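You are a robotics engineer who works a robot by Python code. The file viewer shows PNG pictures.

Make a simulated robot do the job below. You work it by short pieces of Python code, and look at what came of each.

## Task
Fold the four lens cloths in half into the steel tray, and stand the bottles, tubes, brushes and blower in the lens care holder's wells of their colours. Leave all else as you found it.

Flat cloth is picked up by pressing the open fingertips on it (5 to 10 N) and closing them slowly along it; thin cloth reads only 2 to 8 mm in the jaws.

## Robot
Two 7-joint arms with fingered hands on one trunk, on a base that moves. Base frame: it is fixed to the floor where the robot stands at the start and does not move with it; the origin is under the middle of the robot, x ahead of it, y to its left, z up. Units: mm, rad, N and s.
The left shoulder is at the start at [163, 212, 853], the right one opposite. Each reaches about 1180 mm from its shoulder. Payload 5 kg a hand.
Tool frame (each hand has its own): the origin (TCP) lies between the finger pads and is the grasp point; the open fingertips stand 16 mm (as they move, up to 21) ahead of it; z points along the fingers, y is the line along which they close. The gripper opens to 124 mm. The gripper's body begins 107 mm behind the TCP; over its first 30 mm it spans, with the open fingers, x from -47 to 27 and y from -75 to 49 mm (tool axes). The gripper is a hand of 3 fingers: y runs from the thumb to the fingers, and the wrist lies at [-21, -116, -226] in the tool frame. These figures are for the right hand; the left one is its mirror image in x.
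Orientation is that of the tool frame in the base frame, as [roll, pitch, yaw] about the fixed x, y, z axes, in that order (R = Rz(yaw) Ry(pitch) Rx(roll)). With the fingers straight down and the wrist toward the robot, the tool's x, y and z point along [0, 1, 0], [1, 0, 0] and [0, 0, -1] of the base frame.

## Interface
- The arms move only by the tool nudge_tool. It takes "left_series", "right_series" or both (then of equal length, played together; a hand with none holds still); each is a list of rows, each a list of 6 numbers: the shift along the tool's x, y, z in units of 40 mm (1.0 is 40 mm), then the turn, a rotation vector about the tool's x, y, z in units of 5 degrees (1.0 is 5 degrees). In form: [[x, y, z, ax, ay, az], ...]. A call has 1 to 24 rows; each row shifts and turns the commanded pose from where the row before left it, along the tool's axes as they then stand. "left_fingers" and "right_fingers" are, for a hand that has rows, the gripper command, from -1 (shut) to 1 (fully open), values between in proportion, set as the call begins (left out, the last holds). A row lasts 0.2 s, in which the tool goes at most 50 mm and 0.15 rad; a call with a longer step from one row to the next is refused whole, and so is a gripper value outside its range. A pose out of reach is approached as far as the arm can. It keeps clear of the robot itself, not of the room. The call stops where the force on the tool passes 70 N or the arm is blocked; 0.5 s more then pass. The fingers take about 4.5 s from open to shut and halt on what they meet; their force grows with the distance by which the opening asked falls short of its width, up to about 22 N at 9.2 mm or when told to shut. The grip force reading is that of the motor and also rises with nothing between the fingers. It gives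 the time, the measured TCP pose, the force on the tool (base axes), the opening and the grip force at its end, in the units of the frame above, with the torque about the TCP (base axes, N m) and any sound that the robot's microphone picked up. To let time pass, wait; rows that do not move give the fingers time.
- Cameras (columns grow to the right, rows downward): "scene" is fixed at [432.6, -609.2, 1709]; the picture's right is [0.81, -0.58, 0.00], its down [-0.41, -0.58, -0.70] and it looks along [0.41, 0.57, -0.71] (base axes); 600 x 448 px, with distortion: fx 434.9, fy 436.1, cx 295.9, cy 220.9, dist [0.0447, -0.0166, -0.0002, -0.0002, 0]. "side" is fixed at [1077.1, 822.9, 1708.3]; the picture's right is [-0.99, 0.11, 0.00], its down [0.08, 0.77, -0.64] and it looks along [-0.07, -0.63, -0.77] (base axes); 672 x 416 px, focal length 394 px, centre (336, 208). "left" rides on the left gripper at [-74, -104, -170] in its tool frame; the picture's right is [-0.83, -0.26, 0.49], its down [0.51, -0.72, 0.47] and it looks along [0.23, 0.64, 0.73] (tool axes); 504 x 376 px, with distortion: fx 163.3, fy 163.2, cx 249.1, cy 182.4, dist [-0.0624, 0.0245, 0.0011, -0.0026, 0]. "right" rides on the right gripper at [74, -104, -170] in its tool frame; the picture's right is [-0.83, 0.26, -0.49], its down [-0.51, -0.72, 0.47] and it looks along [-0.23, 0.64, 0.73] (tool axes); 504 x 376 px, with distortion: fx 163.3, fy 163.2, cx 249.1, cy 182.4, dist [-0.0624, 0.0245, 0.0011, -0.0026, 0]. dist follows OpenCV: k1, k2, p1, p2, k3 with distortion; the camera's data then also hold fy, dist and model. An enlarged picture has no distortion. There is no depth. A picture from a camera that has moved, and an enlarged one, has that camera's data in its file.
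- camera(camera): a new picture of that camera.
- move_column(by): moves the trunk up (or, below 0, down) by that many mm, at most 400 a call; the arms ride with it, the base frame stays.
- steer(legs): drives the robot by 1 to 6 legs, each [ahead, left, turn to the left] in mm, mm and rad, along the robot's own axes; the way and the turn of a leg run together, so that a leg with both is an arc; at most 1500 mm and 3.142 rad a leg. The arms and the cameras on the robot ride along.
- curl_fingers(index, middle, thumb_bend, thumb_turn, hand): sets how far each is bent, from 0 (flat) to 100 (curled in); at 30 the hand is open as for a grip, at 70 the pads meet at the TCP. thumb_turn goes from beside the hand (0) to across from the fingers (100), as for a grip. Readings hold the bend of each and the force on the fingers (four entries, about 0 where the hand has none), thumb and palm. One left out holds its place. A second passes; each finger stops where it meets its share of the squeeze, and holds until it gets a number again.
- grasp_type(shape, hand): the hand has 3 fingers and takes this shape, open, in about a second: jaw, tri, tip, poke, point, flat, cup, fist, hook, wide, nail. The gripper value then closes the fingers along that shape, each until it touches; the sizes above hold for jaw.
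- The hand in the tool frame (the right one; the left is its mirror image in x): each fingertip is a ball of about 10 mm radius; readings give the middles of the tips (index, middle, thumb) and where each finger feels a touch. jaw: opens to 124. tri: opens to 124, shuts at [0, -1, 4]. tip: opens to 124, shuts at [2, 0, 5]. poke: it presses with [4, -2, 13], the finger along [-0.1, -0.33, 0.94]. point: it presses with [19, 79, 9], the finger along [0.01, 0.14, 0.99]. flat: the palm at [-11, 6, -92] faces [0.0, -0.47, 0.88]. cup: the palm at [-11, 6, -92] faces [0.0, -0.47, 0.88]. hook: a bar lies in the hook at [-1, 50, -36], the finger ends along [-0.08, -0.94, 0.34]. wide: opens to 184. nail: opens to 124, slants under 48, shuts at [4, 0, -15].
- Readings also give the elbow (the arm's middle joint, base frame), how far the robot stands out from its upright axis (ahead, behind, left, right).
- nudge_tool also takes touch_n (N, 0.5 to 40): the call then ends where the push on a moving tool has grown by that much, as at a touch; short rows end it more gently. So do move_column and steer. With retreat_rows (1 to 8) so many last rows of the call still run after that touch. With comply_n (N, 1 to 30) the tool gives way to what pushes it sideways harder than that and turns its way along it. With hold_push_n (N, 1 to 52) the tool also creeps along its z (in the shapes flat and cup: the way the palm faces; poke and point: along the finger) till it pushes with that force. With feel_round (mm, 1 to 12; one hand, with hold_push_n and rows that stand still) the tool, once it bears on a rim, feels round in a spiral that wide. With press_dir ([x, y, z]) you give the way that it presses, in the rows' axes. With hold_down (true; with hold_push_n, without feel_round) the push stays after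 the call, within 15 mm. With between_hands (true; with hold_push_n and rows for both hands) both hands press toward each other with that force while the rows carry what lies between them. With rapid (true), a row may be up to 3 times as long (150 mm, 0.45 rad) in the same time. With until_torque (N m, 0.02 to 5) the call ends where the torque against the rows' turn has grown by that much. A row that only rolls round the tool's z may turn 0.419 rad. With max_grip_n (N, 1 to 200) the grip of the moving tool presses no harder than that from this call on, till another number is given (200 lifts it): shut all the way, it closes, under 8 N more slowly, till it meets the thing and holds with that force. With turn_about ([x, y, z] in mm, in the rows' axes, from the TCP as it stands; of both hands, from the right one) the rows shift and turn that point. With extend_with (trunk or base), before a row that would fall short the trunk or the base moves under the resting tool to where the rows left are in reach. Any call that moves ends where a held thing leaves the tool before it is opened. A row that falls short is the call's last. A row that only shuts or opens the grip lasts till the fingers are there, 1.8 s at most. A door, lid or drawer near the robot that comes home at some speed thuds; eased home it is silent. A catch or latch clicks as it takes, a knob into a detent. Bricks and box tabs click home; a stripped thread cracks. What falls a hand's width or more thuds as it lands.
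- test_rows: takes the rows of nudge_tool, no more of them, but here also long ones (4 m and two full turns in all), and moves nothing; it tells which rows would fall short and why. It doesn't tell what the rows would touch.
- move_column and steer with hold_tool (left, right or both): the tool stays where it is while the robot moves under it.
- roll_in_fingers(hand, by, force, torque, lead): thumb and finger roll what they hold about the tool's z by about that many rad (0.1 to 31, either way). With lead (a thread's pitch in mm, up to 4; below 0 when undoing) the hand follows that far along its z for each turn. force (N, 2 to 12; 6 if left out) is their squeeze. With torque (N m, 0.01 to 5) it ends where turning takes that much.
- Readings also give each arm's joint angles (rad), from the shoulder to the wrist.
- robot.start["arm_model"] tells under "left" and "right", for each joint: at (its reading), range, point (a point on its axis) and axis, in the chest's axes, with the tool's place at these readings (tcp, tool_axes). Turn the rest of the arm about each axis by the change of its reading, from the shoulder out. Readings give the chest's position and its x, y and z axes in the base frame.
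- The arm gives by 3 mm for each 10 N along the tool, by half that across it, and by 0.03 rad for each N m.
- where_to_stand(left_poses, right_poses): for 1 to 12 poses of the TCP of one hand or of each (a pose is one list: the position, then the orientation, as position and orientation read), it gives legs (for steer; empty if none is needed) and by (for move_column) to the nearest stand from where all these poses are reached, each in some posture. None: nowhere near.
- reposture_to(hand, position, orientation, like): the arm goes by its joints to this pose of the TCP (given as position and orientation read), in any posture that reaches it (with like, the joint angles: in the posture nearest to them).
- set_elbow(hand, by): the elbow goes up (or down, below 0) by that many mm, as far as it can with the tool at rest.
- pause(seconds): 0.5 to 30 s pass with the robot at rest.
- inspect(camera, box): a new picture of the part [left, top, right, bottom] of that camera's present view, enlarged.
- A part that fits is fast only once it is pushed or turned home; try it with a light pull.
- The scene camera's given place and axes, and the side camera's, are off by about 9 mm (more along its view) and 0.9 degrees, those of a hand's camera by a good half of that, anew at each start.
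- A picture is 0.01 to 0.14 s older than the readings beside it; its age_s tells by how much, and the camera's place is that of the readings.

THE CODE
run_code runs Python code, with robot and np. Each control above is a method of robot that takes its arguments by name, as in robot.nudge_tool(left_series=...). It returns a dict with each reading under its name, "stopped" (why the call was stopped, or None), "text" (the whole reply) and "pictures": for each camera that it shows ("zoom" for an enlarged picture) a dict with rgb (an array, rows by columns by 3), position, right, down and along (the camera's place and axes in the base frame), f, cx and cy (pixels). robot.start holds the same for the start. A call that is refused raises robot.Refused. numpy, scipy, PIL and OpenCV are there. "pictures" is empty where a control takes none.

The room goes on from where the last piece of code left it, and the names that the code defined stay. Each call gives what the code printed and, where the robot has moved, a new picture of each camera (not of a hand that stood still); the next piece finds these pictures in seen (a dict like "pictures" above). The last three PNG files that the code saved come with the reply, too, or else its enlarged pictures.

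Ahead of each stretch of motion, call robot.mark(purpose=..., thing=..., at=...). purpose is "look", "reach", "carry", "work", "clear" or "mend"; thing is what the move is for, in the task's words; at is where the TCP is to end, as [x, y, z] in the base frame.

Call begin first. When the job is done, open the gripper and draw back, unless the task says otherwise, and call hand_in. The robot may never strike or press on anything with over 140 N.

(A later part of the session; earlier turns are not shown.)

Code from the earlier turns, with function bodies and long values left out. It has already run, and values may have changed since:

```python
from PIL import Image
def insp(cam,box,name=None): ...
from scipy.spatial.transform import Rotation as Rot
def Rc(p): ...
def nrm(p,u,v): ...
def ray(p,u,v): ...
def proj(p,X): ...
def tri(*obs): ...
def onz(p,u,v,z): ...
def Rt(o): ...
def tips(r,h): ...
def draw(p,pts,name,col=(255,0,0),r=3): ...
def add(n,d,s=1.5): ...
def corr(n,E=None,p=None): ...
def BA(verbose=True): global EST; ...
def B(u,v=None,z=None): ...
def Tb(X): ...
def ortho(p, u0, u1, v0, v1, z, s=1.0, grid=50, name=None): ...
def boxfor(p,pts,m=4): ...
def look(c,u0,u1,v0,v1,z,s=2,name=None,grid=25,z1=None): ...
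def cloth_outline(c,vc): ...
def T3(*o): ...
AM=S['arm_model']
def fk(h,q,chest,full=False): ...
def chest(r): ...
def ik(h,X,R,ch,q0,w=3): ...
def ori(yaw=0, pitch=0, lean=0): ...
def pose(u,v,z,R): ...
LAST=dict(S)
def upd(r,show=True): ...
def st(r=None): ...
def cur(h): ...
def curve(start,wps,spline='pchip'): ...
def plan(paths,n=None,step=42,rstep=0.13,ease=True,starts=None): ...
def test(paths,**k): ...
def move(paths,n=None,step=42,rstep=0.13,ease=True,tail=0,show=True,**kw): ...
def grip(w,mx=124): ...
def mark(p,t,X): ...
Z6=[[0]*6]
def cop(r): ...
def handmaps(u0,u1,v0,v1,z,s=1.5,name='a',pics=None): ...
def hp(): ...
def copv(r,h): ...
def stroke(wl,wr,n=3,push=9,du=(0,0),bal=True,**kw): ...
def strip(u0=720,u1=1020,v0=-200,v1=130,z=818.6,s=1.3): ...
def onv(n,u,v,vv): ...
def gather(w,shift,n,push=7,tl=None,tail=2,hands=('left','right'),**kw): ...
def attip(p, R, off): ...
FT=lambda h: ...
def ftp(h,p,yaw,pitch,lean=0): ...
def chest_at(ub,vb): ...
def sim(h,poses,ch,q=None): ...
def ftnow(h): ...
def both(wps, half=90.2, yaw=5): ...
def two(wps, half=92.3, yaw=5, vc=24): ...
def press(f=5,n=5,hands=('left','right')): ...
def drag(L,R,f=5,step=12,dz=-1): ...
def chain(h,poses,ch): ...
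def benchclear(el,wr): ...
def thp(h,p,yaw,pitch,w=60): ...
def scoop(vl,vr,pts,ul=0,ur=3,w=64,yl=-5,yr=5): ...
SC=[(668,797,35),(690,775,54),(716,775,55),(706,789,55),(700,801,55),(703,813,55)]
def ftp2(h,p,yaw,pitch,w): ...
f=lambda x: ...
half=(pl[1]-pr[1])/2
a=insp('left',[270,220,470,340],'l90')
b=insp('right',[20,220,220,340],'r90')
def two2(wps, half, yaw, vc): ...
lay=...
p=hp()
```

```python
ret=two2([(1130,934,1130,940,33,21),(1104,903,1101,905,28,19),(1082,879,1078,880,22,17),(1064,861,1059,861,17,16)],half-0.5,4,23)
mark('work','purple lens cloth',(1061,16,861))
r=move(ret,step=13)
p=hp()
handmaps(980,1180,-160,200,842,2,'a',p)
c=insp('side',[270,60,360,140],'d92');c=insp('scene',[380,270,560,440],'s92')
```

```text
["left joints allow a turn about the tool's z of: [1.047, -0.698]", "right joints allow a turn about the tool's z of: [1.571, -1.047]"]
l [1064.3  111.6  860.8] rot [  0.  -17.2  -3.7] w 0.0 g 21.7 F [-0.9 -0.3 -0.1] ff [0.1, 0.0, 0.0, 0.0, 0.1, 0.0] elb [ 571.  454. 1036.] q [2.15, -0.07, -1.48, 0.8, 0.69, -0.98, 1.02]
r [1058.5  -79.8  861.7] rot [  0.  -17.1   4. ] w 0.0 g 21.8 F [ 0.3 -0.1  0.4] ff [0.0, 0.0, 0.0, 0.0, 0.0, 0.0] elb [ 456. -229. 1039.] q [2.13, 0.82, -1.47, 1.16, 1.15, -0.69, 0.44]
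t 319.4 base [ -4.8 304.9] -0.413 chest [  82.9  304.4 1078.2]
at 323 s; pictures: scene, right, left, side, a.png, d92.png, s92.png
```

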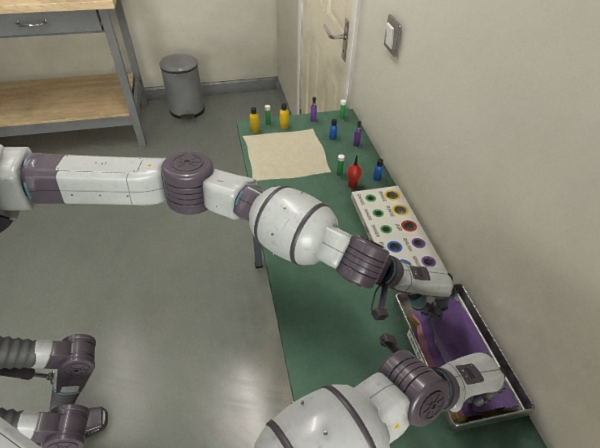

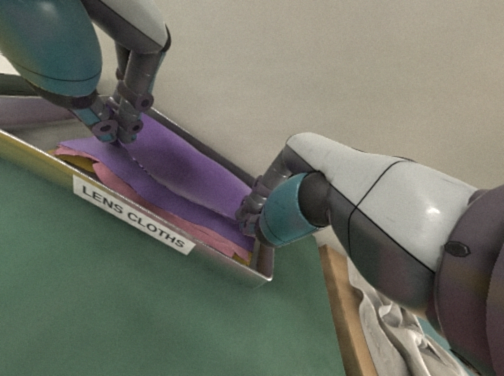

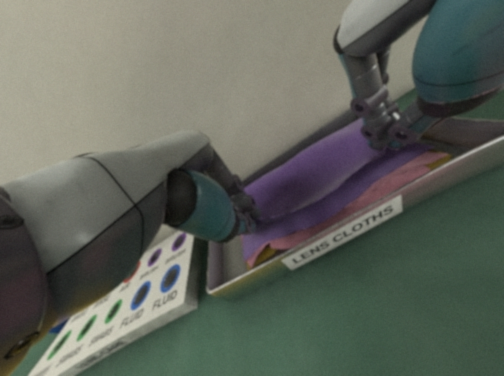

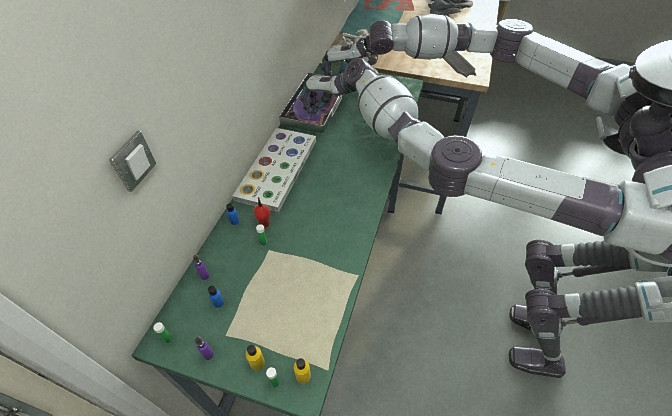

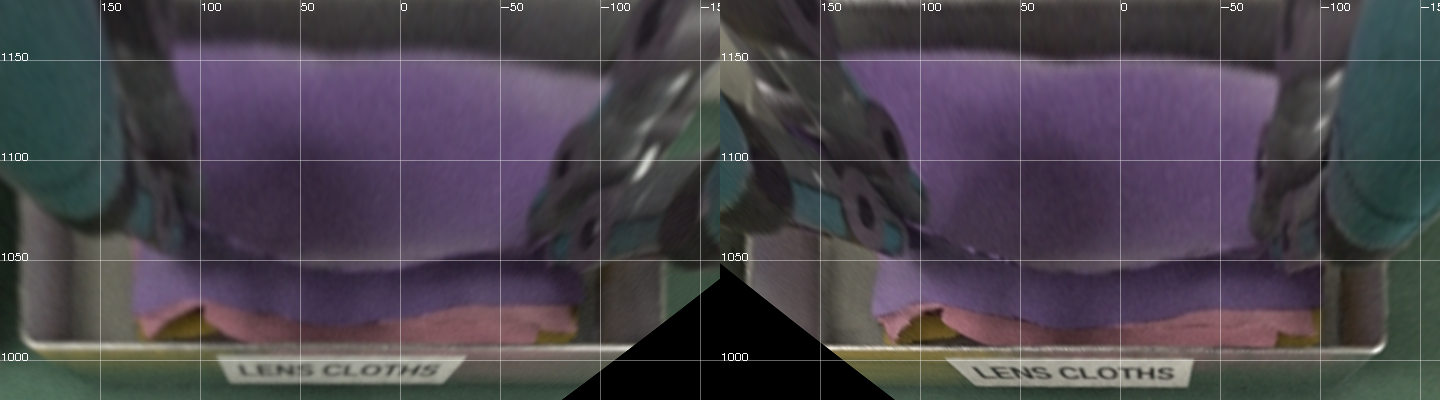

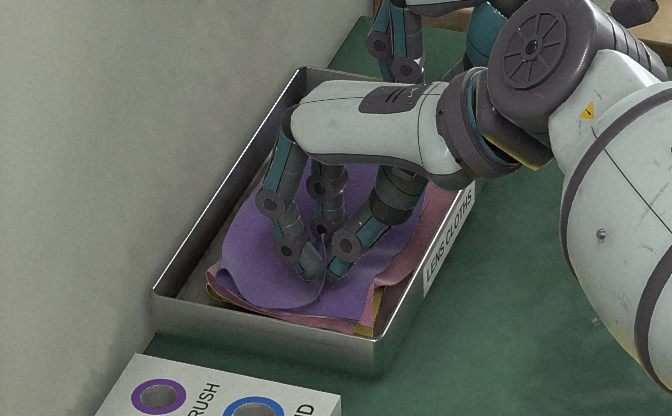

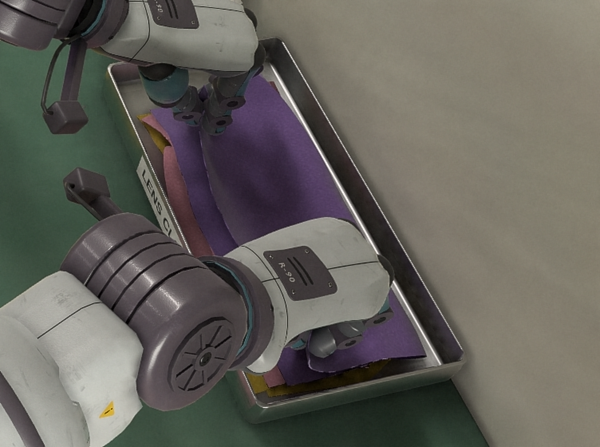

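```python
mark('work','purple lens cloth',(1050,16,858))
r=move(two2([(1052,858,1047,859,16,16)],half-0.5,4,23),n=3,show=False)
mark('clear','purple lens cloth',(990,16,910))
r=upd(robot.nudge_tool(left_series=Z6*4,right_series=Z6*4,left_fingers=grip(18),right_fingers=grip(18)),False)
r=move(two2([(1042,867,1038,868,14,16),(1022,881,1019,882,11,16),(990,912,990,912,8,16)],half-0.5,4,23),step=13)
p=hp()
handmaps(980,1180,-160,200,842,2,'a',p)
c=insp('side',[270,60,360,140],'d93');c=insp('scene',[380,270,560,440],'s93')
```

```text
["left joints allow a turn about the tool's z of: [1.396, -1.047]", "right joints allow a turn about the tool's z of: [1.396, -1.396]"]
l [990.3 111.1 911.5] rot [ 0.2 -8.3 -3.8] w 21.3 g 0.0 F [-0.2  0.  -0.4] ff [0.1, 0.0, 0.1, 0.1, 0.0, 0.1] elb [ 575.  491. 1071.] q [2.22, 0.01, -1.44, 1.02, 0.85, -1.22, 1.01]
r [990.5 -80.1 911.7] rot [ 0.1 -8.   4.3] w 18.6 g 0.1 F [ 0.1 -0.4  0.2] ff [0.0, 0.0, 0.0, 0.1, 0.0, 0.1] elb [ 430. -257. 1076.] q [2.24, 0.9, -1.49, 1.31, 1.26, -0.94, 0.43]
t 328.1 base [ -4.8 304.9] -0.413 chest [  82.8  304.  1078.5]
at 328 s; pictures: scene, right, left, side, a.png, d93.png, s93.png
```

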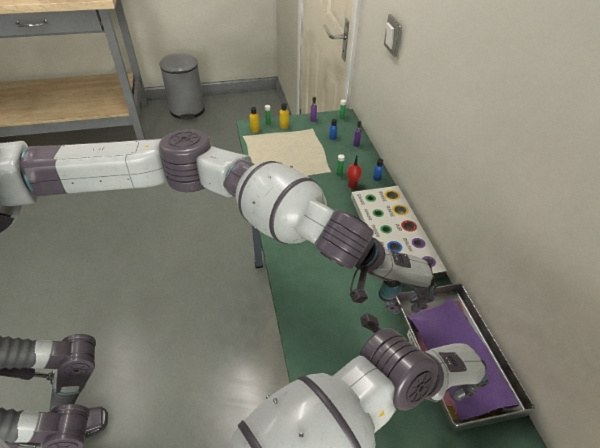

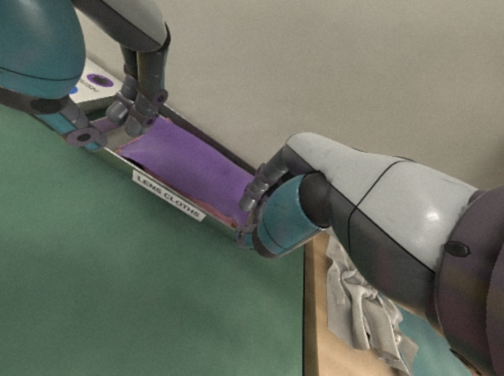

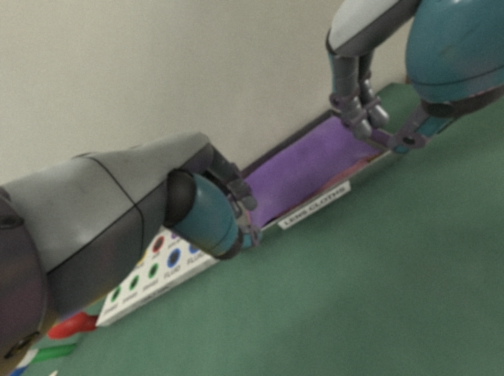

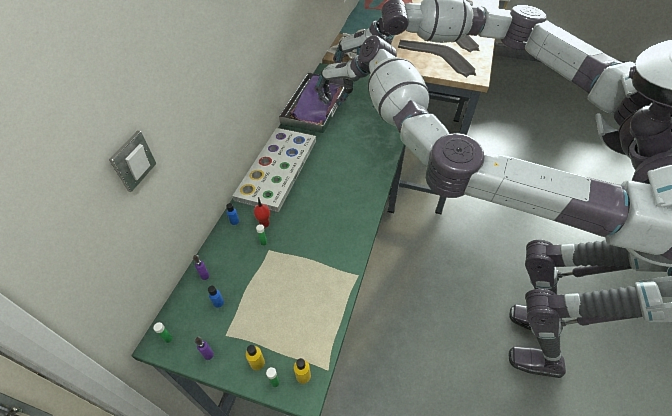

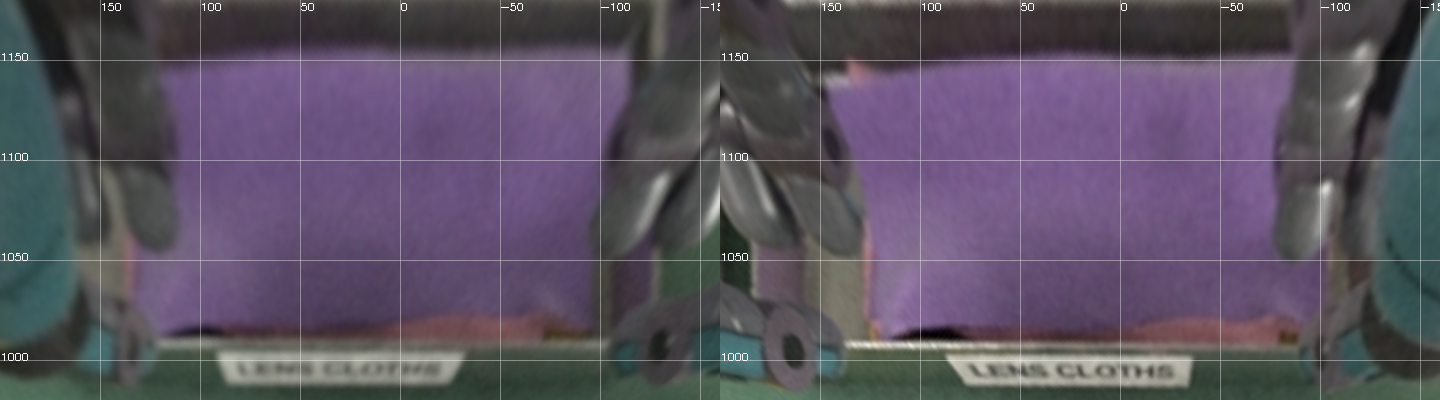

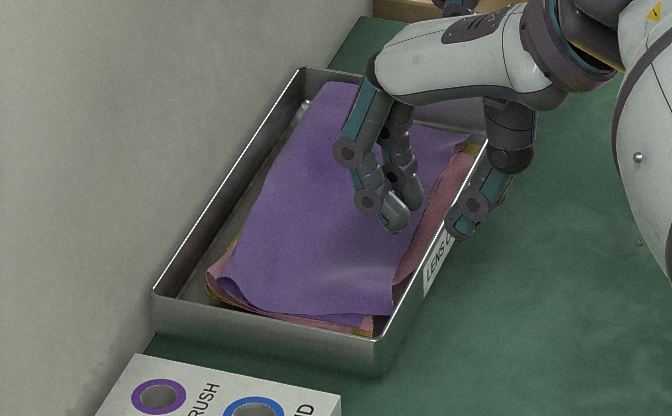

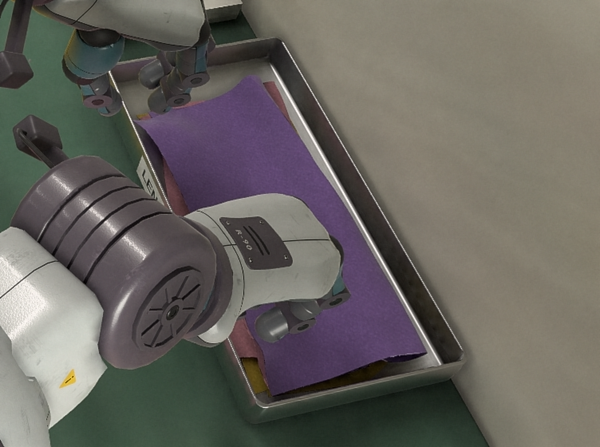

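```python
_,a=look('d',700,1050,640,1020,818.6,2);_,b=look('s',700,1050,640,1020,818.6,2)
Image.fromarray(np.hstack([a,b])).save('a.png')
pa={'left':[((860,400,930),ori(-5,2,0)),ftp('left',(790,895,870),-5,-4),ftp('left',(790,895,830),-5,-4),ftp('left',(742,875,830),-5,-4)],
    'right':[((860,210,930),ori(4,2,0)),ftp('right',(790,705,870),4,-4),ftp('right',(790,705,830),4,-4),ftp('right',(742,685,830),4,-4)]}
sc=scoop(875,685,SC,yl=-5,yr=4)
for h in pa: pa[h]+=sc[h]
test(pa,step=100,rstep=.3)
for h in pa:
    q=np.array(LAST[h+'_joints']) if h+'_joints' in LAST else None
print([k for k in LAST])
```

```text
15 rows: every row is in reach
left fingertips at the last pose, as now bent (base frame): [[1030.0, 477.0, 861.0], [1042.0, 498.0, 862.0], [1014.0, 497.0, 831.0]]
right fingertips at the last pose, as now bent (base frame): [[965.0, 325.0, 860.0], [957.0, 302.0, 861.0], [940.0, 324.0, 829.0]]
['stopped', 'text', 't', 'left_position', 'left_orientation', 'left_wrist_force', 'left_torque', 'left_width', 'left_grasp_force', 'left_shape', 'left_bend', 'left_finger forces', 'left_fingertips', 'left_joint angles', 'left_elbow', 'right_position', 'right_orientation', 'right_wrist_force', 'right_torque', 'right_width', 'right_grasp_force', 'right_shape', 'right_bend', 'right_finger forces', 'right_fingertips', 'right_joint angles', 'right_elbow', 'trunk travel left (down, up)', 'robot x, y, heading', 'stands out', 'chest position', 'chest axes', 'pictures', 'arm_model', "left joints allow a turn about the tool's z of", "right joints allow a turn about the tool's z of", 'left_mean force', 'right_mean force', 'right_touch', 'stopped in row 4 (left hand)', 'left_touch', 'stopped in row 3 (right hand)', 'stopped in row 8 (left hand)']
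at 328 s; pictures: scene, side, a.png
```

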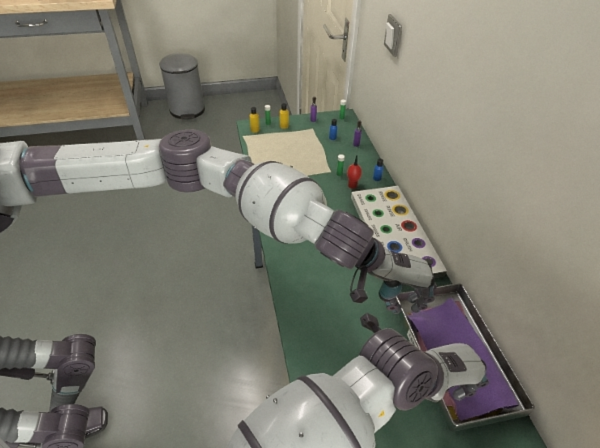

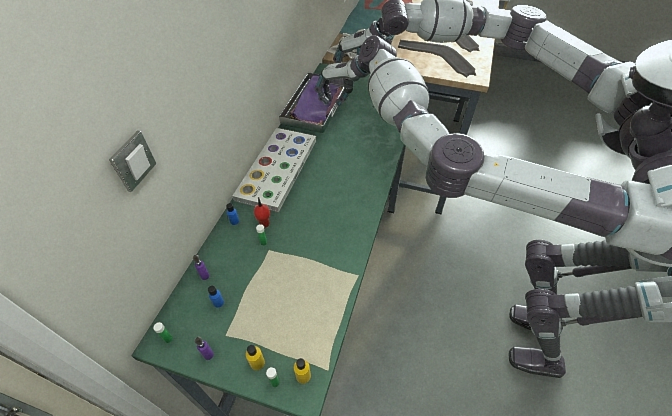

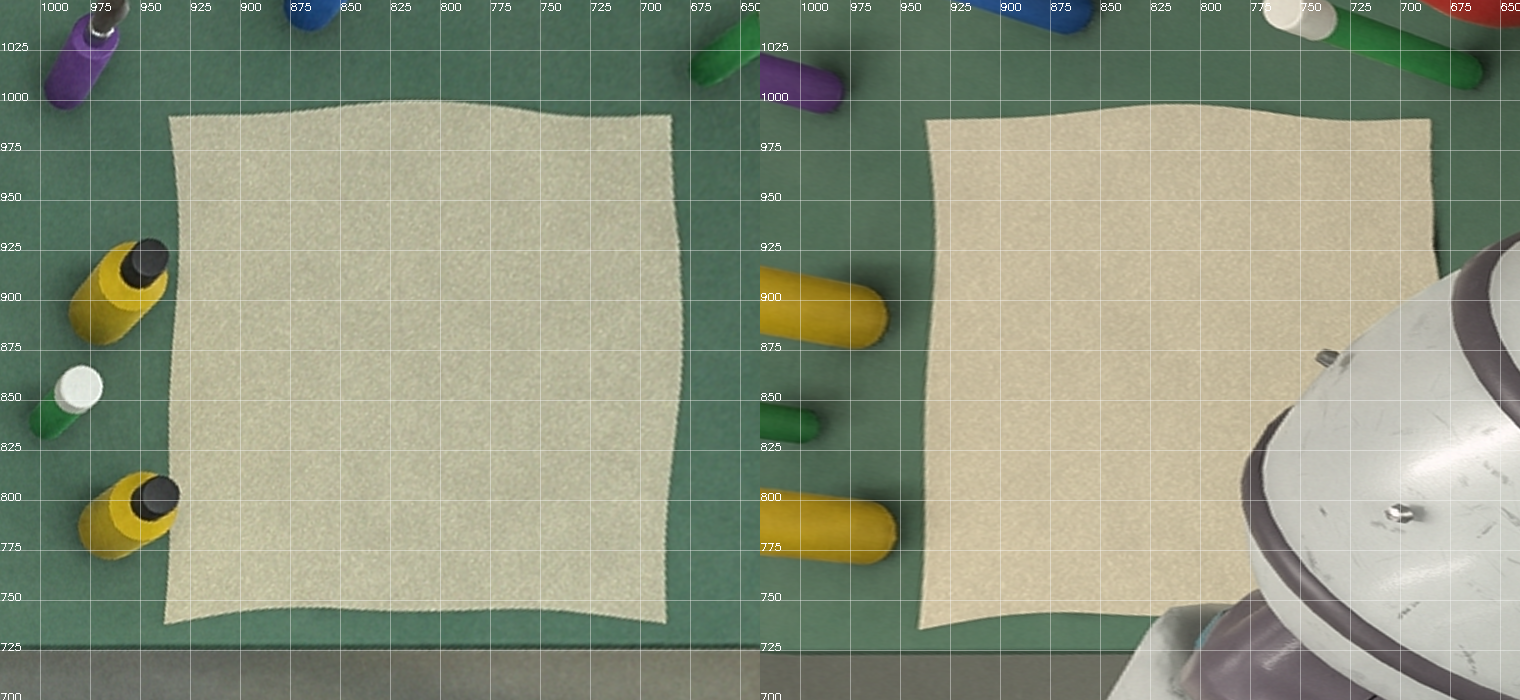

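```python
def chk(pa,ch=None,q0=None,step=60):
    ch=ch or chest(LAST)
    for h in pa:
        q=np.array((q0 or {}).get(h,LAST[h+'_joint angles']))
        for X,R in pa[h]:
            for it in range(3): q,e=ik(h,B(X),R,ch,q)
            _,_,pts=fk(h,q,ch,True)
            print(h[0],np.round(X),'err %.1f'%e,np.round(q,2),'el',np.round(Tb(pts[3])),'wr',np.round(Tb(pts[5])))
print(AM['left']['range']);print(AM['right']['range'])
chk(pa)
```

```text
[[-1.15192, 2.96706], [-0.40143, 2.56563], [-2.56563, 2.56563], [0.03491, 2.51327], [-2.86234, 2.86234], [-2.00713, 2.00713], [-3.00197, 3.00197]]
[[-1.15192, 2.96706], [-0.40143, 2.56563], [-2.56563, 2.56563], [0.03491, 2.51327], [-2.86234, 2.86234], [-2.00713, 2.00713], [-3.00197, 3.00197]]
l [860 400 930] err 0.0 [ 2.2  0.7 -1.4  1.7  1.1 -1.3  1. ] el [ 489.  791. 1076.] wr [ 739.  432. 1151.]
l [750. 894. 878.] err 0.0 [ 2.1  1.4 -1.3  1.6  1.5 -1.1  0.1] el [ 216.  980. 1059.] wr [ 653.  924. 1111.]
l [750. 894. 838.] err 0.0 [ 2.   1.4 -1.3  1.6  1.5 -1.1  0.1] el [ 214.  981. 1051.] wr [ 653.  924. 1071.]
l [702. 874. 838.] err 0.0 [ 2.   1.5 -1.3  1.8  1.4 -1.   0.2] el [ 170.  990. 1058.] wr [ 605.  904. 1071.]
l [701. 872. 824.] err 0.0 [ 2.1  1.7 -1.8  2.   0.2 -0.2  1.3] el [  61.  994. 1062.] wr [480. 913. 942.]
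l [712. 873. 811.] err 0.7 [ 2.   1.7 -1.9  1.9 -1.3 -0.5  2.8] el [  82.  995. 1058.] wr [465. 915. 850.]
l [738. 873. 812.] err 0.7 [ 1.9  1.6 -1.8  1.9 -1.3 -0.6  2.8] el [ 107.  995. 1054.] wr [490. 916. 846.]
l [728. 873. 826.] err 0.7 [ 2.   1.6 -1.8  1.9 -1.3 -0.5  2.8] el [  91.  996. 1058.] wr [480. 916. 860.]
l [722. 873. 838.] err 0.7 [ 2.1  1.7 -1.9  1.9 -1.3 -0.5  2.8] el [  79.  995. 1058.] wr [474. 916. 872.]
l [725. 873. 850.] err 0.7 [ 2.1  1.7 -1.9  1.9 -1.3 -0.5  2.7] el [  76.  995. 1057.] wr [477. 916. 884.]
r [860 210 930] err 0.0 [ 2.3  0.7 -1.4  1.7  1.1 -1.3  1. ] el [ 493. -183. 1088.] wr [ 738.  180. 1151.]
r [750. 706. 878.] err 0.3 [ 2.3 -0.2 -1.6  1.2  1.1 -1.4  1.4] el [ 554.  246. 1108.] wr [ 652.  678. 1111.]
r [750. 706. 838.] err 0.3 [ 2.2 -0.2 -1.6  1.2  1.  -1.4  1.4] el [ 556.  245. 1078.] wr [ 652.  678. 1071.]
r [702. 686. 838.] err 0.1 [ 2.3 -0.2 -1.6  1.4  1.1 -1.5  1.5] el [ 564.  217. 1094.] wr [ 604.  658. 1071.]
r [704. 687. 824.] err 0.2 [ 2.1 -0.2 -1.7  1.6  0.2 -1.7  1.8] el [ 560.  218. 1002.] wr [482. 650. 942.]
r [715. 687. 811.] err 0.1 [ 1.5 -0.2 -1.4  1.6 -0.7 -1.6  1.4] el [464. 211. 776.] wr [467. 648. 850.]
r [741. 687. 812.] err 0.1 [ 1.6 -0.2 -1.4  1.5 -0.7 -1.5  1.4] el [474. 209. 787.] wr [492. 648. 846.]
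r [731. 687. 826.] err 0.1 [ 1.6 -0.2 -1.4  1.6 -0.7 -1.5  1.4] el [472. 211. 787.] wr [482. 648. 860.]
r [725. 687. 838.] err 0.1 [ 1.6 -0.2 -1.4  1.6 -0.7 -1.6  1.3] el [473. 213. 788.] wr [476. 648. 872.]
r [728. 687. 850.] err 0.1 [ 1.6 -0.2 -1.4  1.6 -0.7 -1.6  1.3] el [479. 213. 796.] wr [479. 648. 884.]
at 328 s; pictures: none, as the robot has not moved
```

```python
ch0=chest(LAST);b0=np.array([-4.8,304.9])
def chat(bu,bv,dh=0,dz=0):
    Rz=Rot.from_euler('z',dh).as_matrix();o=B(b0[0],b0[1],0)
    return (Rz@(ch0[0]-o)+B(bu,bv,dz),Rz@ch0[1])
def dense(w,n=3):
    out=[]
    for (a,Ra),(b,Rb) in zip(w[:-1],w[1:]):
        rv=Rot.from_matrix(Rb@Ra.T).as_rotvec()
        for t in np.arange(1,n+1)/n: out.append((np.array(a)*(1-t)+np.array(b)*t,Rot.from_rotvec(rv*t).as_matrix()@Ra))
    return out
def summ(pa,ch,q0=None,n=2):
    s=''
    for h in pa:
        q=np.array((q0 or {}).get(h,LAST[h+'_joint angles']));Q=[];E=[]
        for X,R in dense(pa[h],n):
            for it in range(2): q,e=ik(h,B(X),R,ch,q)
            Q.append(q);E.append(e)
        Q=np.array(Q);s+=' %s err %.1f min %s max %s\n'%(h[0],max(E),np.round(Q.min(0),2),np.round(Q.max(0),2))
    return s
tl=two2([(1027,1082,1039,1092,25,19),(1094,996,1101,1006,28,22),(1133,946,1136,957,33,23),(1052,858,1047,859,16,16)],95,4,23)
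for bu,bv,dh in[(-5,305,0),(40,400,0),(60,450,0),(60,450,-.2),(100,480,0),(0,400,.0),(30,420,.15)]:
    print(bu,bv,dh);print(summ({h:pa[h][1:] for h in pa},chat(bu,bv,dh)),end='');print(summ(tl,chat(bu,bv,dh)))
```

```text
-5 305 0
 l err 0.7 min [ 1.9  1.4 -1.9  1.6 -1.3 -1.1  0.1] max [ 2.2  1.7 -1.3  2.   1.5 -0.2  2.8]
 r err 0.3 min [ 1.5 -0.2 -1.7  1.2 -0.7 -1.7  1.3] max [ 2.3 -0.2 -1.4  1.6  1.1 -1.4  1.8]
 l err 0.1 min [ 2.1 -0.1 -1.5  0.7  0.5 -1.1  1. ] max [ 2.3 -0.  -1.4  0.9  0.7 -0.8  1.1]
 r err 0.0 min [ 2.   0.7 -1.3  1.   1.  -0.8  0.4] max [ 2.3  0.8 -1.2  1.2  1.1 -0.5  0.4]

40 400 0
 l err 0.1 min [ 1.8  1.4 -1.8  1.9 -1.1 -1.1  0.4] max [ 2.1  1.7 -1.4  2.2  1.4 -0.4  2.5]
 r err 0.4 min [ 1.3 -0.1 -2.   1.6 -0.9 -1.8  1.1] max [ 2.4  0.  -1.2  1.9  1.1 -1.4  2.2]
 l err 0.5 min [ 2.2 -0.2 -1.6  0.6  0.5 -1.1  1.1] max [ 2.4 -0.1 -1.5  0.9  0.7 -0.8  1.2]
 r err 0.0 min [ 2.   0.9 -1.3  1.1  1.2 -0.8  0.2] max [ 2.2  1.  -1.2  1.2  1.2 -0.5  0.3]

60 450 0
 l err 0.2 min [ 1.7  1.4 -1.7  2.  -1.  -1.1  0.5] max [ 2.1  1.7 -1.4  2.3  1.3 -0.5  2.3]
 r err 1.1 min [ 1.2 -0.2 -2.2  1.7 -0.9 -2.   1. ] max [ 2.5  0.1 -1.1  2.1  1.1 -1.4  2.3]
 l err 1.5 min [ 2.2 -0.3 -1.6  0.5  0.5 -1.1  1.2] max [ 2.4 -0.2 -1.5  0.8  0.7 -0.9  1.2]
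 r err 0.0 min [ 2.   0.9 -1.3  1.1  1.3 -0.8  0.1] max [ 2.2  1.1 -1.2  1.2  1.3 -0.5  0.2]

60 450 -0.2
 l err 0.3 min [ 1.9  1.7 -1.9  2.1 -1.1 -1.1  0.5] max [ 2.2  2.  -1.4  2.4  1.3 -0.5  2.5]
 r err 0.3 min [ 1.3 -0.2 -1.9  1.6 -0.8 -1.8  1.1] max [ 2.3 -0.1 -1.4  2.   1.1 -1.4  1.9]
 l err 0.0 min [ 2.1  0.  -1.4  0.9  0.3 -1.3  1.2] max [ 2.3  0.1 -1.4  1.1  0.6 -1.1  1.3]
 r err 0.0 min [ 2.   0.6 -1.3  0.9  1.3 -0.8 -0. ] max [ 2.2  0.7 -1.2  1.1  1.3 -0.5  0.1]

100 480 0
 l err 0.7 min [ 1.6  1.5 -1.7  2.1 -1.  -1.1  0.6] max [ 2.1  1.8 -1.4  2.5  1.3 -0.6  2.3]
 r err 1.8 min [ 2.4 -0.3 -2.3  1.9  0.3 -2.   1.7] max [ 2.6  0.2 -1.7  2.2  1.1 -1.5  2.6]
 l err 1.0 min [ 2.2 -0.3 -1.6  0.7  0.4 -1.2  1.2] max [ 2.4 -0.3 -1.5  0.9  0.7 -1.   1.3]
 r err 0.0 min [ 2.   1.  -1.3  1.2  1.3 -0.8  0.1] max [ 2.2  1.1 -1.2  1.3  1.4 -0.5  0.1]

0 400 0.0
 l err 0.1 min [ 1.7  1.4 -1.7  1.8 -1.  -1.1  0.4] max [ 2.1  1.6 -1.3  2.1  1.4 -0.4  2.4]
 r err 0.3 min [ 1.4 -0.1 -1.9  1.5 -0.8 -1.8  1.1] max [ 2.3  0.  -1.2  1.9  1.1 -1.4  2. ]
 l err 10.4 min [ 2.2 -0.4 -1.6  0.3  0.6 -1.   1. ] max [ 2.4 -0.2 -1.5  0.7  0.8 -0.7  1.1]
 r err 0.0 min [ 2.   0.8 -1.3  0.9  1.2 -0.7  0. ] max [ 2.2  0.9 -1.2  1.1  1.3 -0.5  0.2]

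30 420 0.15
 l err 0.0 min [ 1.   1.2 -1.4  1.8 -0.9 -1.1  0.4] max [ 2.1  1.5 -0.7  2.2  1.3 -0.5  2.2]
 r err 0.9 min [ 1.1 -0.1 -2.3  1.7 -0.9 -1.9  0.9] max [ 2.5  0.2 -1.   2.   1.1 -1.4  2.4]
 l err 46.1 min [ 2.2 -0.4 -1.6  0.6  0.5 -0.9  1.1] max [ 2.4 -0.4 -1.6  0.7  0.8 -0.7  1.3]
 r err 0.0 min [ 2.   1.1 -1.3  1.1  1.3 -0.8  0.2] max [ 2.2  1.2 -1.2  1.3  1.3 -0.5  0.2]
at 328 s; pictures: none, as the robot has not moved
```

```python
mark('reach','cream lens cloth',(750,807,845))
r=upd(robot.steer(legs=[[51,94,0]]))
pa={'left':[((930,290,935),ori(-4,5,0)),((790,720,925),ori(-5,0,0)),ftp('left',(789,897,868),-5,-4),ftp('left',(790,900,842),-5,-4)],
    'right':[((930,100,935),ori(4,5,0)),((790,532,925),ori(4,0,0)),ftp('right',(789,711,868),4,-4),ftp('right',(790,714,842),4,-4)]}
test(pa,step=45)
```

```text
l [1040.4  205.   911.9] rot [ 0.2 -8.3 -3.9] w 21.3 g 0.0 F [-0.4  0.1 -0.1] ff [0.1, 0.0, 0.0, 0.1, 0.1, 0.1] elb [ 627.  585. 1072.] q [2.22, 0.01, -1.44, 1.02, 0.85, -1.22, 1.01]
r [1040.4   13.9  912.4] rot [-0.1 -7.8  4.2] w 18.6 g 0.1 F [ 0.2 -0.2  0.4] ff [0.1, 0.0, 0.0, 0.0, 0.0, 0.0] elb [ 480. -162. 1077.] q [2.24, 0.9, -1.49, 1.31, 1.26, -0.94, 0.42]
t 330.1 base [ 47.6 399.5] -0.418 chest [ 133.7  399.8 1078.6]
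20 rows: every row is in reach
left fingertips at the last pose, as now bent (base frame): [[1067.0, 489.0, 844.0], [1080.0, 510.0, 845.0], [1038.0, 516.0, 848.0]]
right fingertips at the last pose, as now bent (base frame): [[999.0, 341.0, 844.0], [992.0, 318.0, 844.0], [961.0, 345.0, 848.0]]
at 330 s; pictures: scene, right, left, side
```

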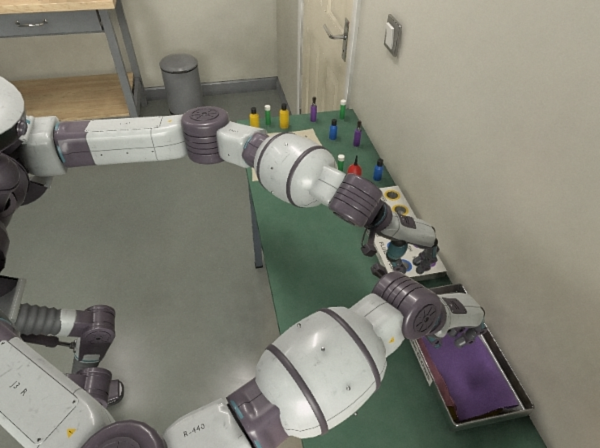

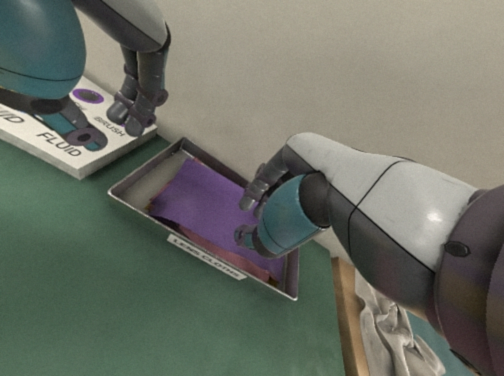

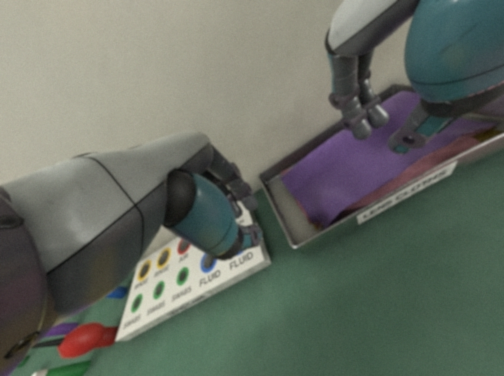

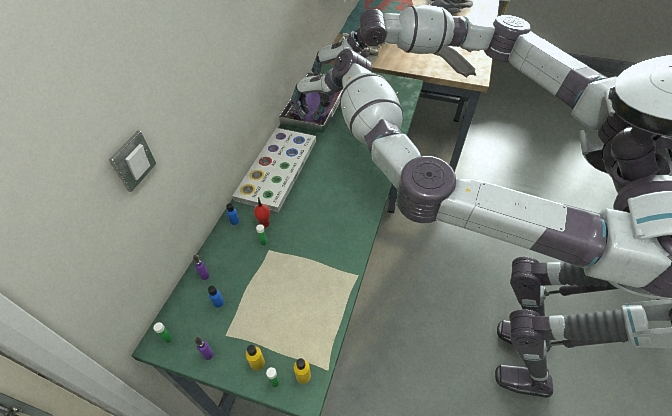

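```python
insp('left',[110,230,230,345],'l94');insp('right',[0,60,160,180],'r94')
r=move(pa,step=42,left_fingers=grip(60),right_fingers=grip(60))
for h in('left','right'): print(ftnow(h))
```

```text
["left joints allow a turn about the tool's z of: [3.142, -1.047]", "right joints allow a turn about the tool's z of: [1.396, -2.967]"]
l [749.8 899.7 849.9] rot [ 0.2  3.8 -5.2] w 58.3 g 0.1 F [-0.3  0.5 -0.4] ff [0.0, 0.0, 0.0, 0.0, 0.1, 0.0] elb [ 237. 1083. 1058.] q [2.04, 1.44, -1.34, 1.89, 1.35, -1.09, 0.39]
r [749.6 715.4 850.3] rot [0.2 3.9 3.8] w 58.0 g 0.1 F [ 0.  -0.1  0.1] ff [0.0, 0.1, 0.0, 0.0, 0.0, 0.0] elb [ 627.  244. 1088.] q [2.26, -0.03, -1.58, 1.56, 1.04, -1.53, 1.55]
t 334.7 base [ 47.7 399.6] -0.418 chest [ 133.1  399.6 1079. ]
[789.3 899.7 842.1]
[788.9 714.6 842.7]
at 335 s; pictures: scene, right, left, side, l94.png, r94.png
```

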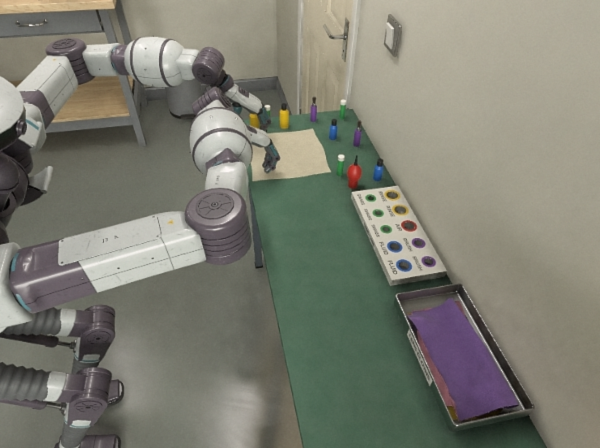

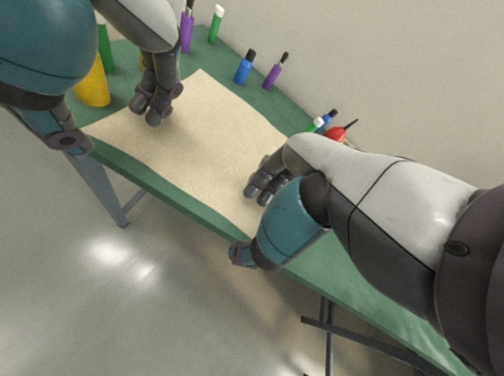

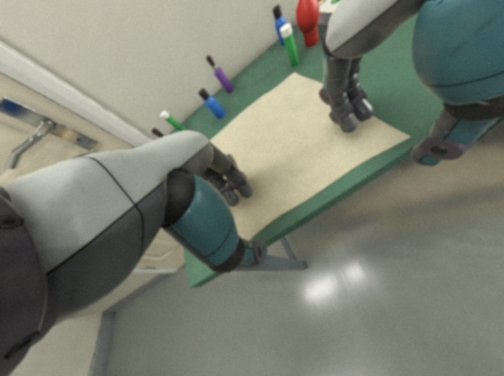

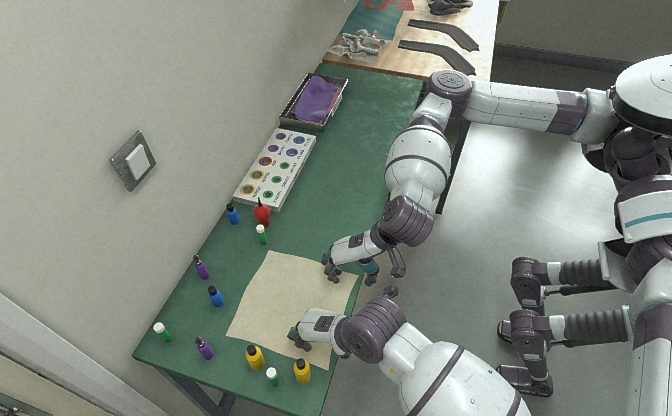

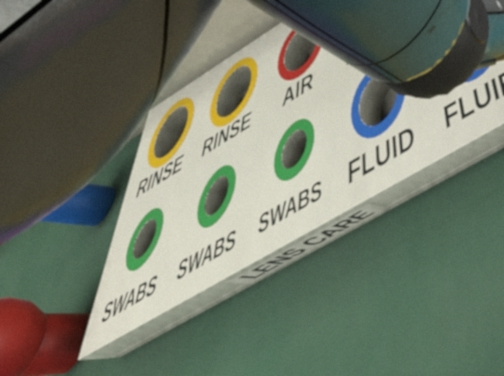

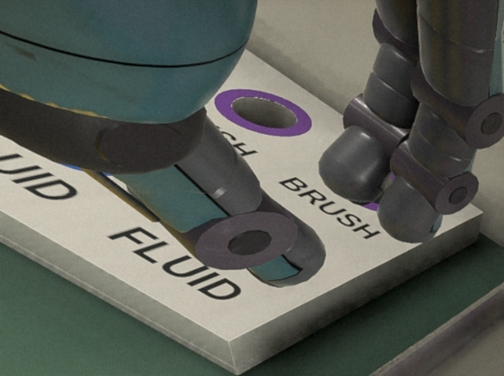

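```python
mark('work','cream lens cloth',(702,782,837))
r=move({'left':[ftp('left',(790,900,832),-5,-4)],'right':[ftp('right',(790,714,832),4,-4)]},n=2,show=False)
press()
drag((742,876,-5),(742,690,4))
p=hp();handmaps(660,860,620,960,818.6,2,'a',p)
_,a=look('d',660,1000,620,1000,818.6,2,'b')
```

```text
l [789.5 898.7 829.6] [ 58. -35.   5.] [1.1, 0.0, 0.0, 0.0, 0.0, 0.0]
r [790.1 714.7 831. ] [ 38. -14.   6.] [0.1, 0.0, 0.0, 0.0, 0.0, 0.1]
l [740.3 877.  829.4] [ 62. -55.   4.] [2.9, 0.0, 0.1, 0.0, 0.1, 0.0]
r [741.3 690.4 830.8] [46.  6.  3.] [2.5, 0.0, 0.1, 0.1, 0.0, 0.1]
at 340 s; pictures: scene, right, left, side, a.png, b.png
```

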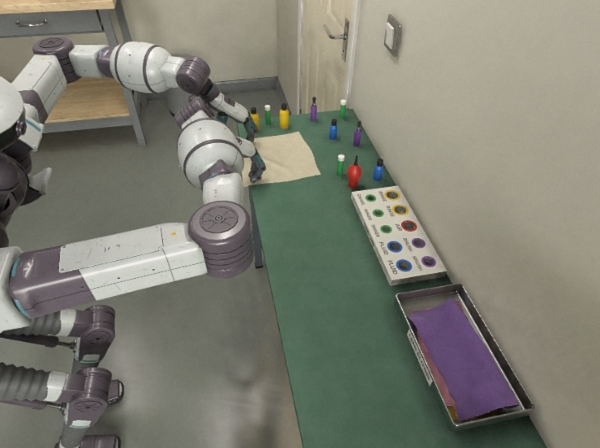

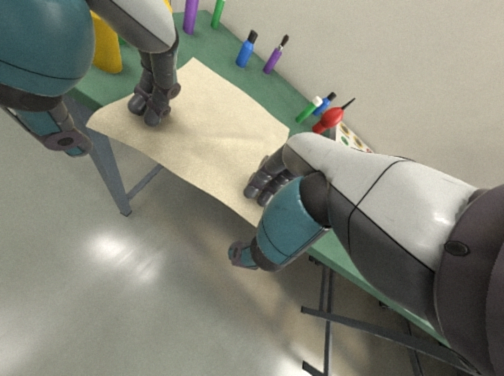

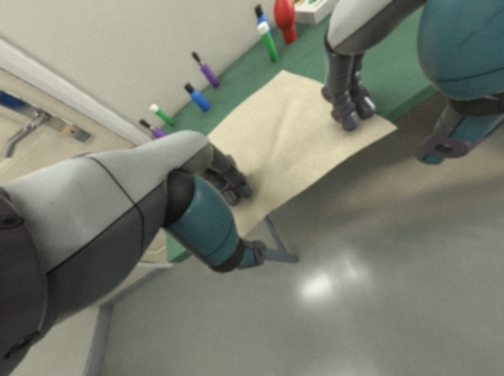

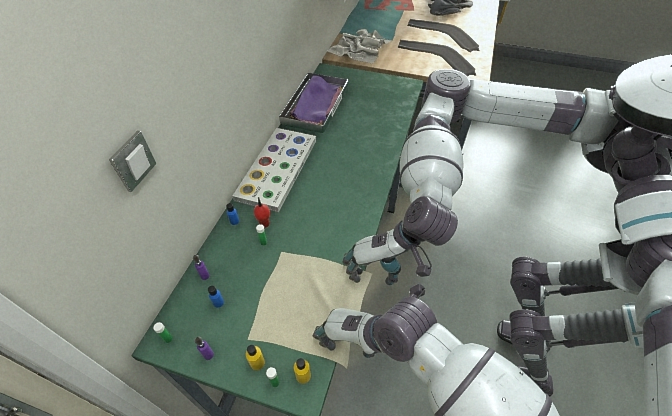

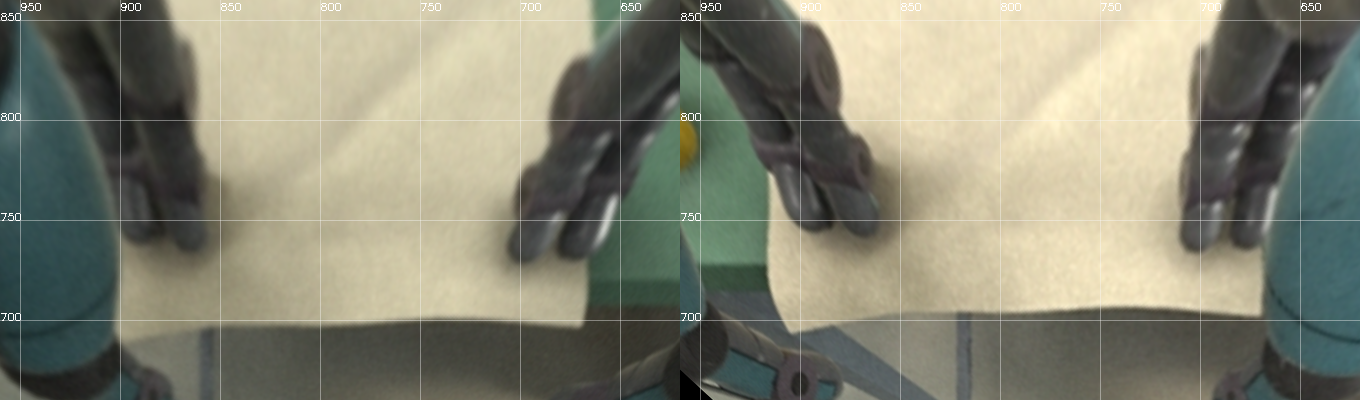

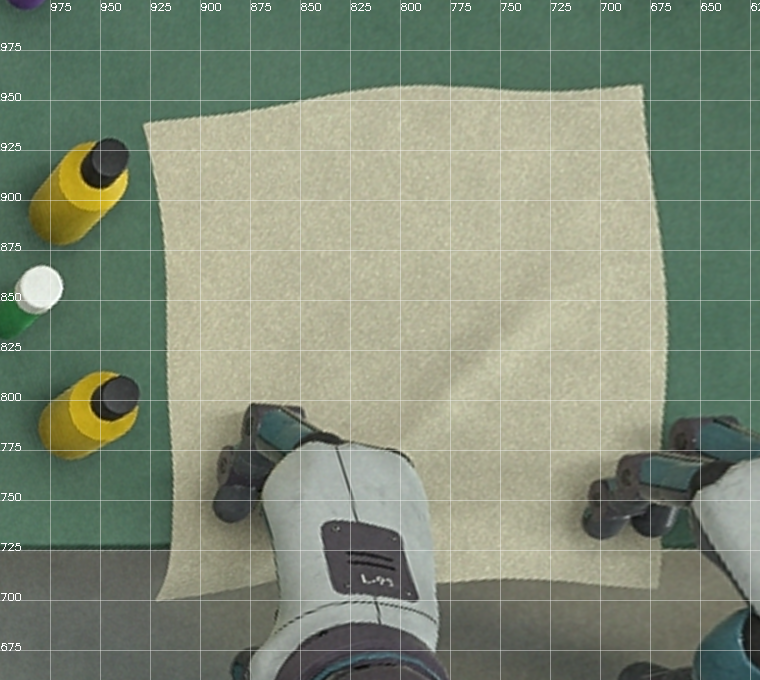

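```python
drag(None,(735,690,4))
pa=scoop(885,696,SC,ul=1,ur=3,yl=-5,yr=4)
pa['left']=[((697,880,841),ori(-5,12,0))]+pa['left']
pa['right']=[((695,693,842),ori(4,12,0))]+pa['right']
test(pa,step=14)
mark('reach','cream lens cloth',pa['left'][-1][0])
r=move(pa,step=14,left_fingers=grip(64),right_fingers=grip(64))
a=insp('side',[310,255,410,375])['rgb'];b=insp('scene',[205,110,285,210])['rgb']
c=insp('left',[210,190,310,290])['rgb'];d=insp('right',[190,190,290,290])['rgb']
Image.fromarray(np.hstack([f(a),f(b)])).save('a.png');Image.fromarray(np.hstack([f(c),f(d)])).save('b.png')
```

```text
r [735.2 690.  830.9] [31. 25.  4.] [3.7, 0.1, 0.0, 0.1, 0.1, 0.1]
15 rows: every row is in reach
left fingertips at the last pose, as now bent (base frame): [[1047.0, 480.0, 877.0], [1059.0, 502.0, 876.0], [1010.0, 511.0, 813.0]]
right fingertips at the last pose, as now bent (base frame): [[979.0, 331.0, 878.0], [970.0, 309.0, 877.0], [932.0, 340.0, 812.0]]
["left joints allow a turn about the tool's z of: [0.349, -1.745]", "right joints allow a turn about the tool's z of: [1.222, -2.269]"]
l [726.4 883.4 846.5] rot [  0.1 -54.5  -5.3] w 63.5 g 0.2 F [-1.8 -2.6  0.4] ff [0.1, 0.0, 0.0, 0.1, 0.0, 0.0] elb [  96. 1088. 1041.] q [2.34, 1.74, -2.13, 2.17, -1.0, -0.53, 2.35]
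r [727.3 698.5 847.8] rot [ -0.4 -54.5   4.7] w 63.1 g 0.1 F [ 0.8 -0.5 -0.2] ff [0.0, 0.0, 0.1, 0.0, 0.1, 0.0] elb [602. 234. 907.] q [1.89, -0.01, -1.71, 1.88, -0.37, -1.86, 1.58]
t 345.0 base [ 47.7 399.6] -0.418 chest [ 133.7  399.5 1077.7]
at 345 s; pictures: scene, right, left, side, a.png, b.png
```

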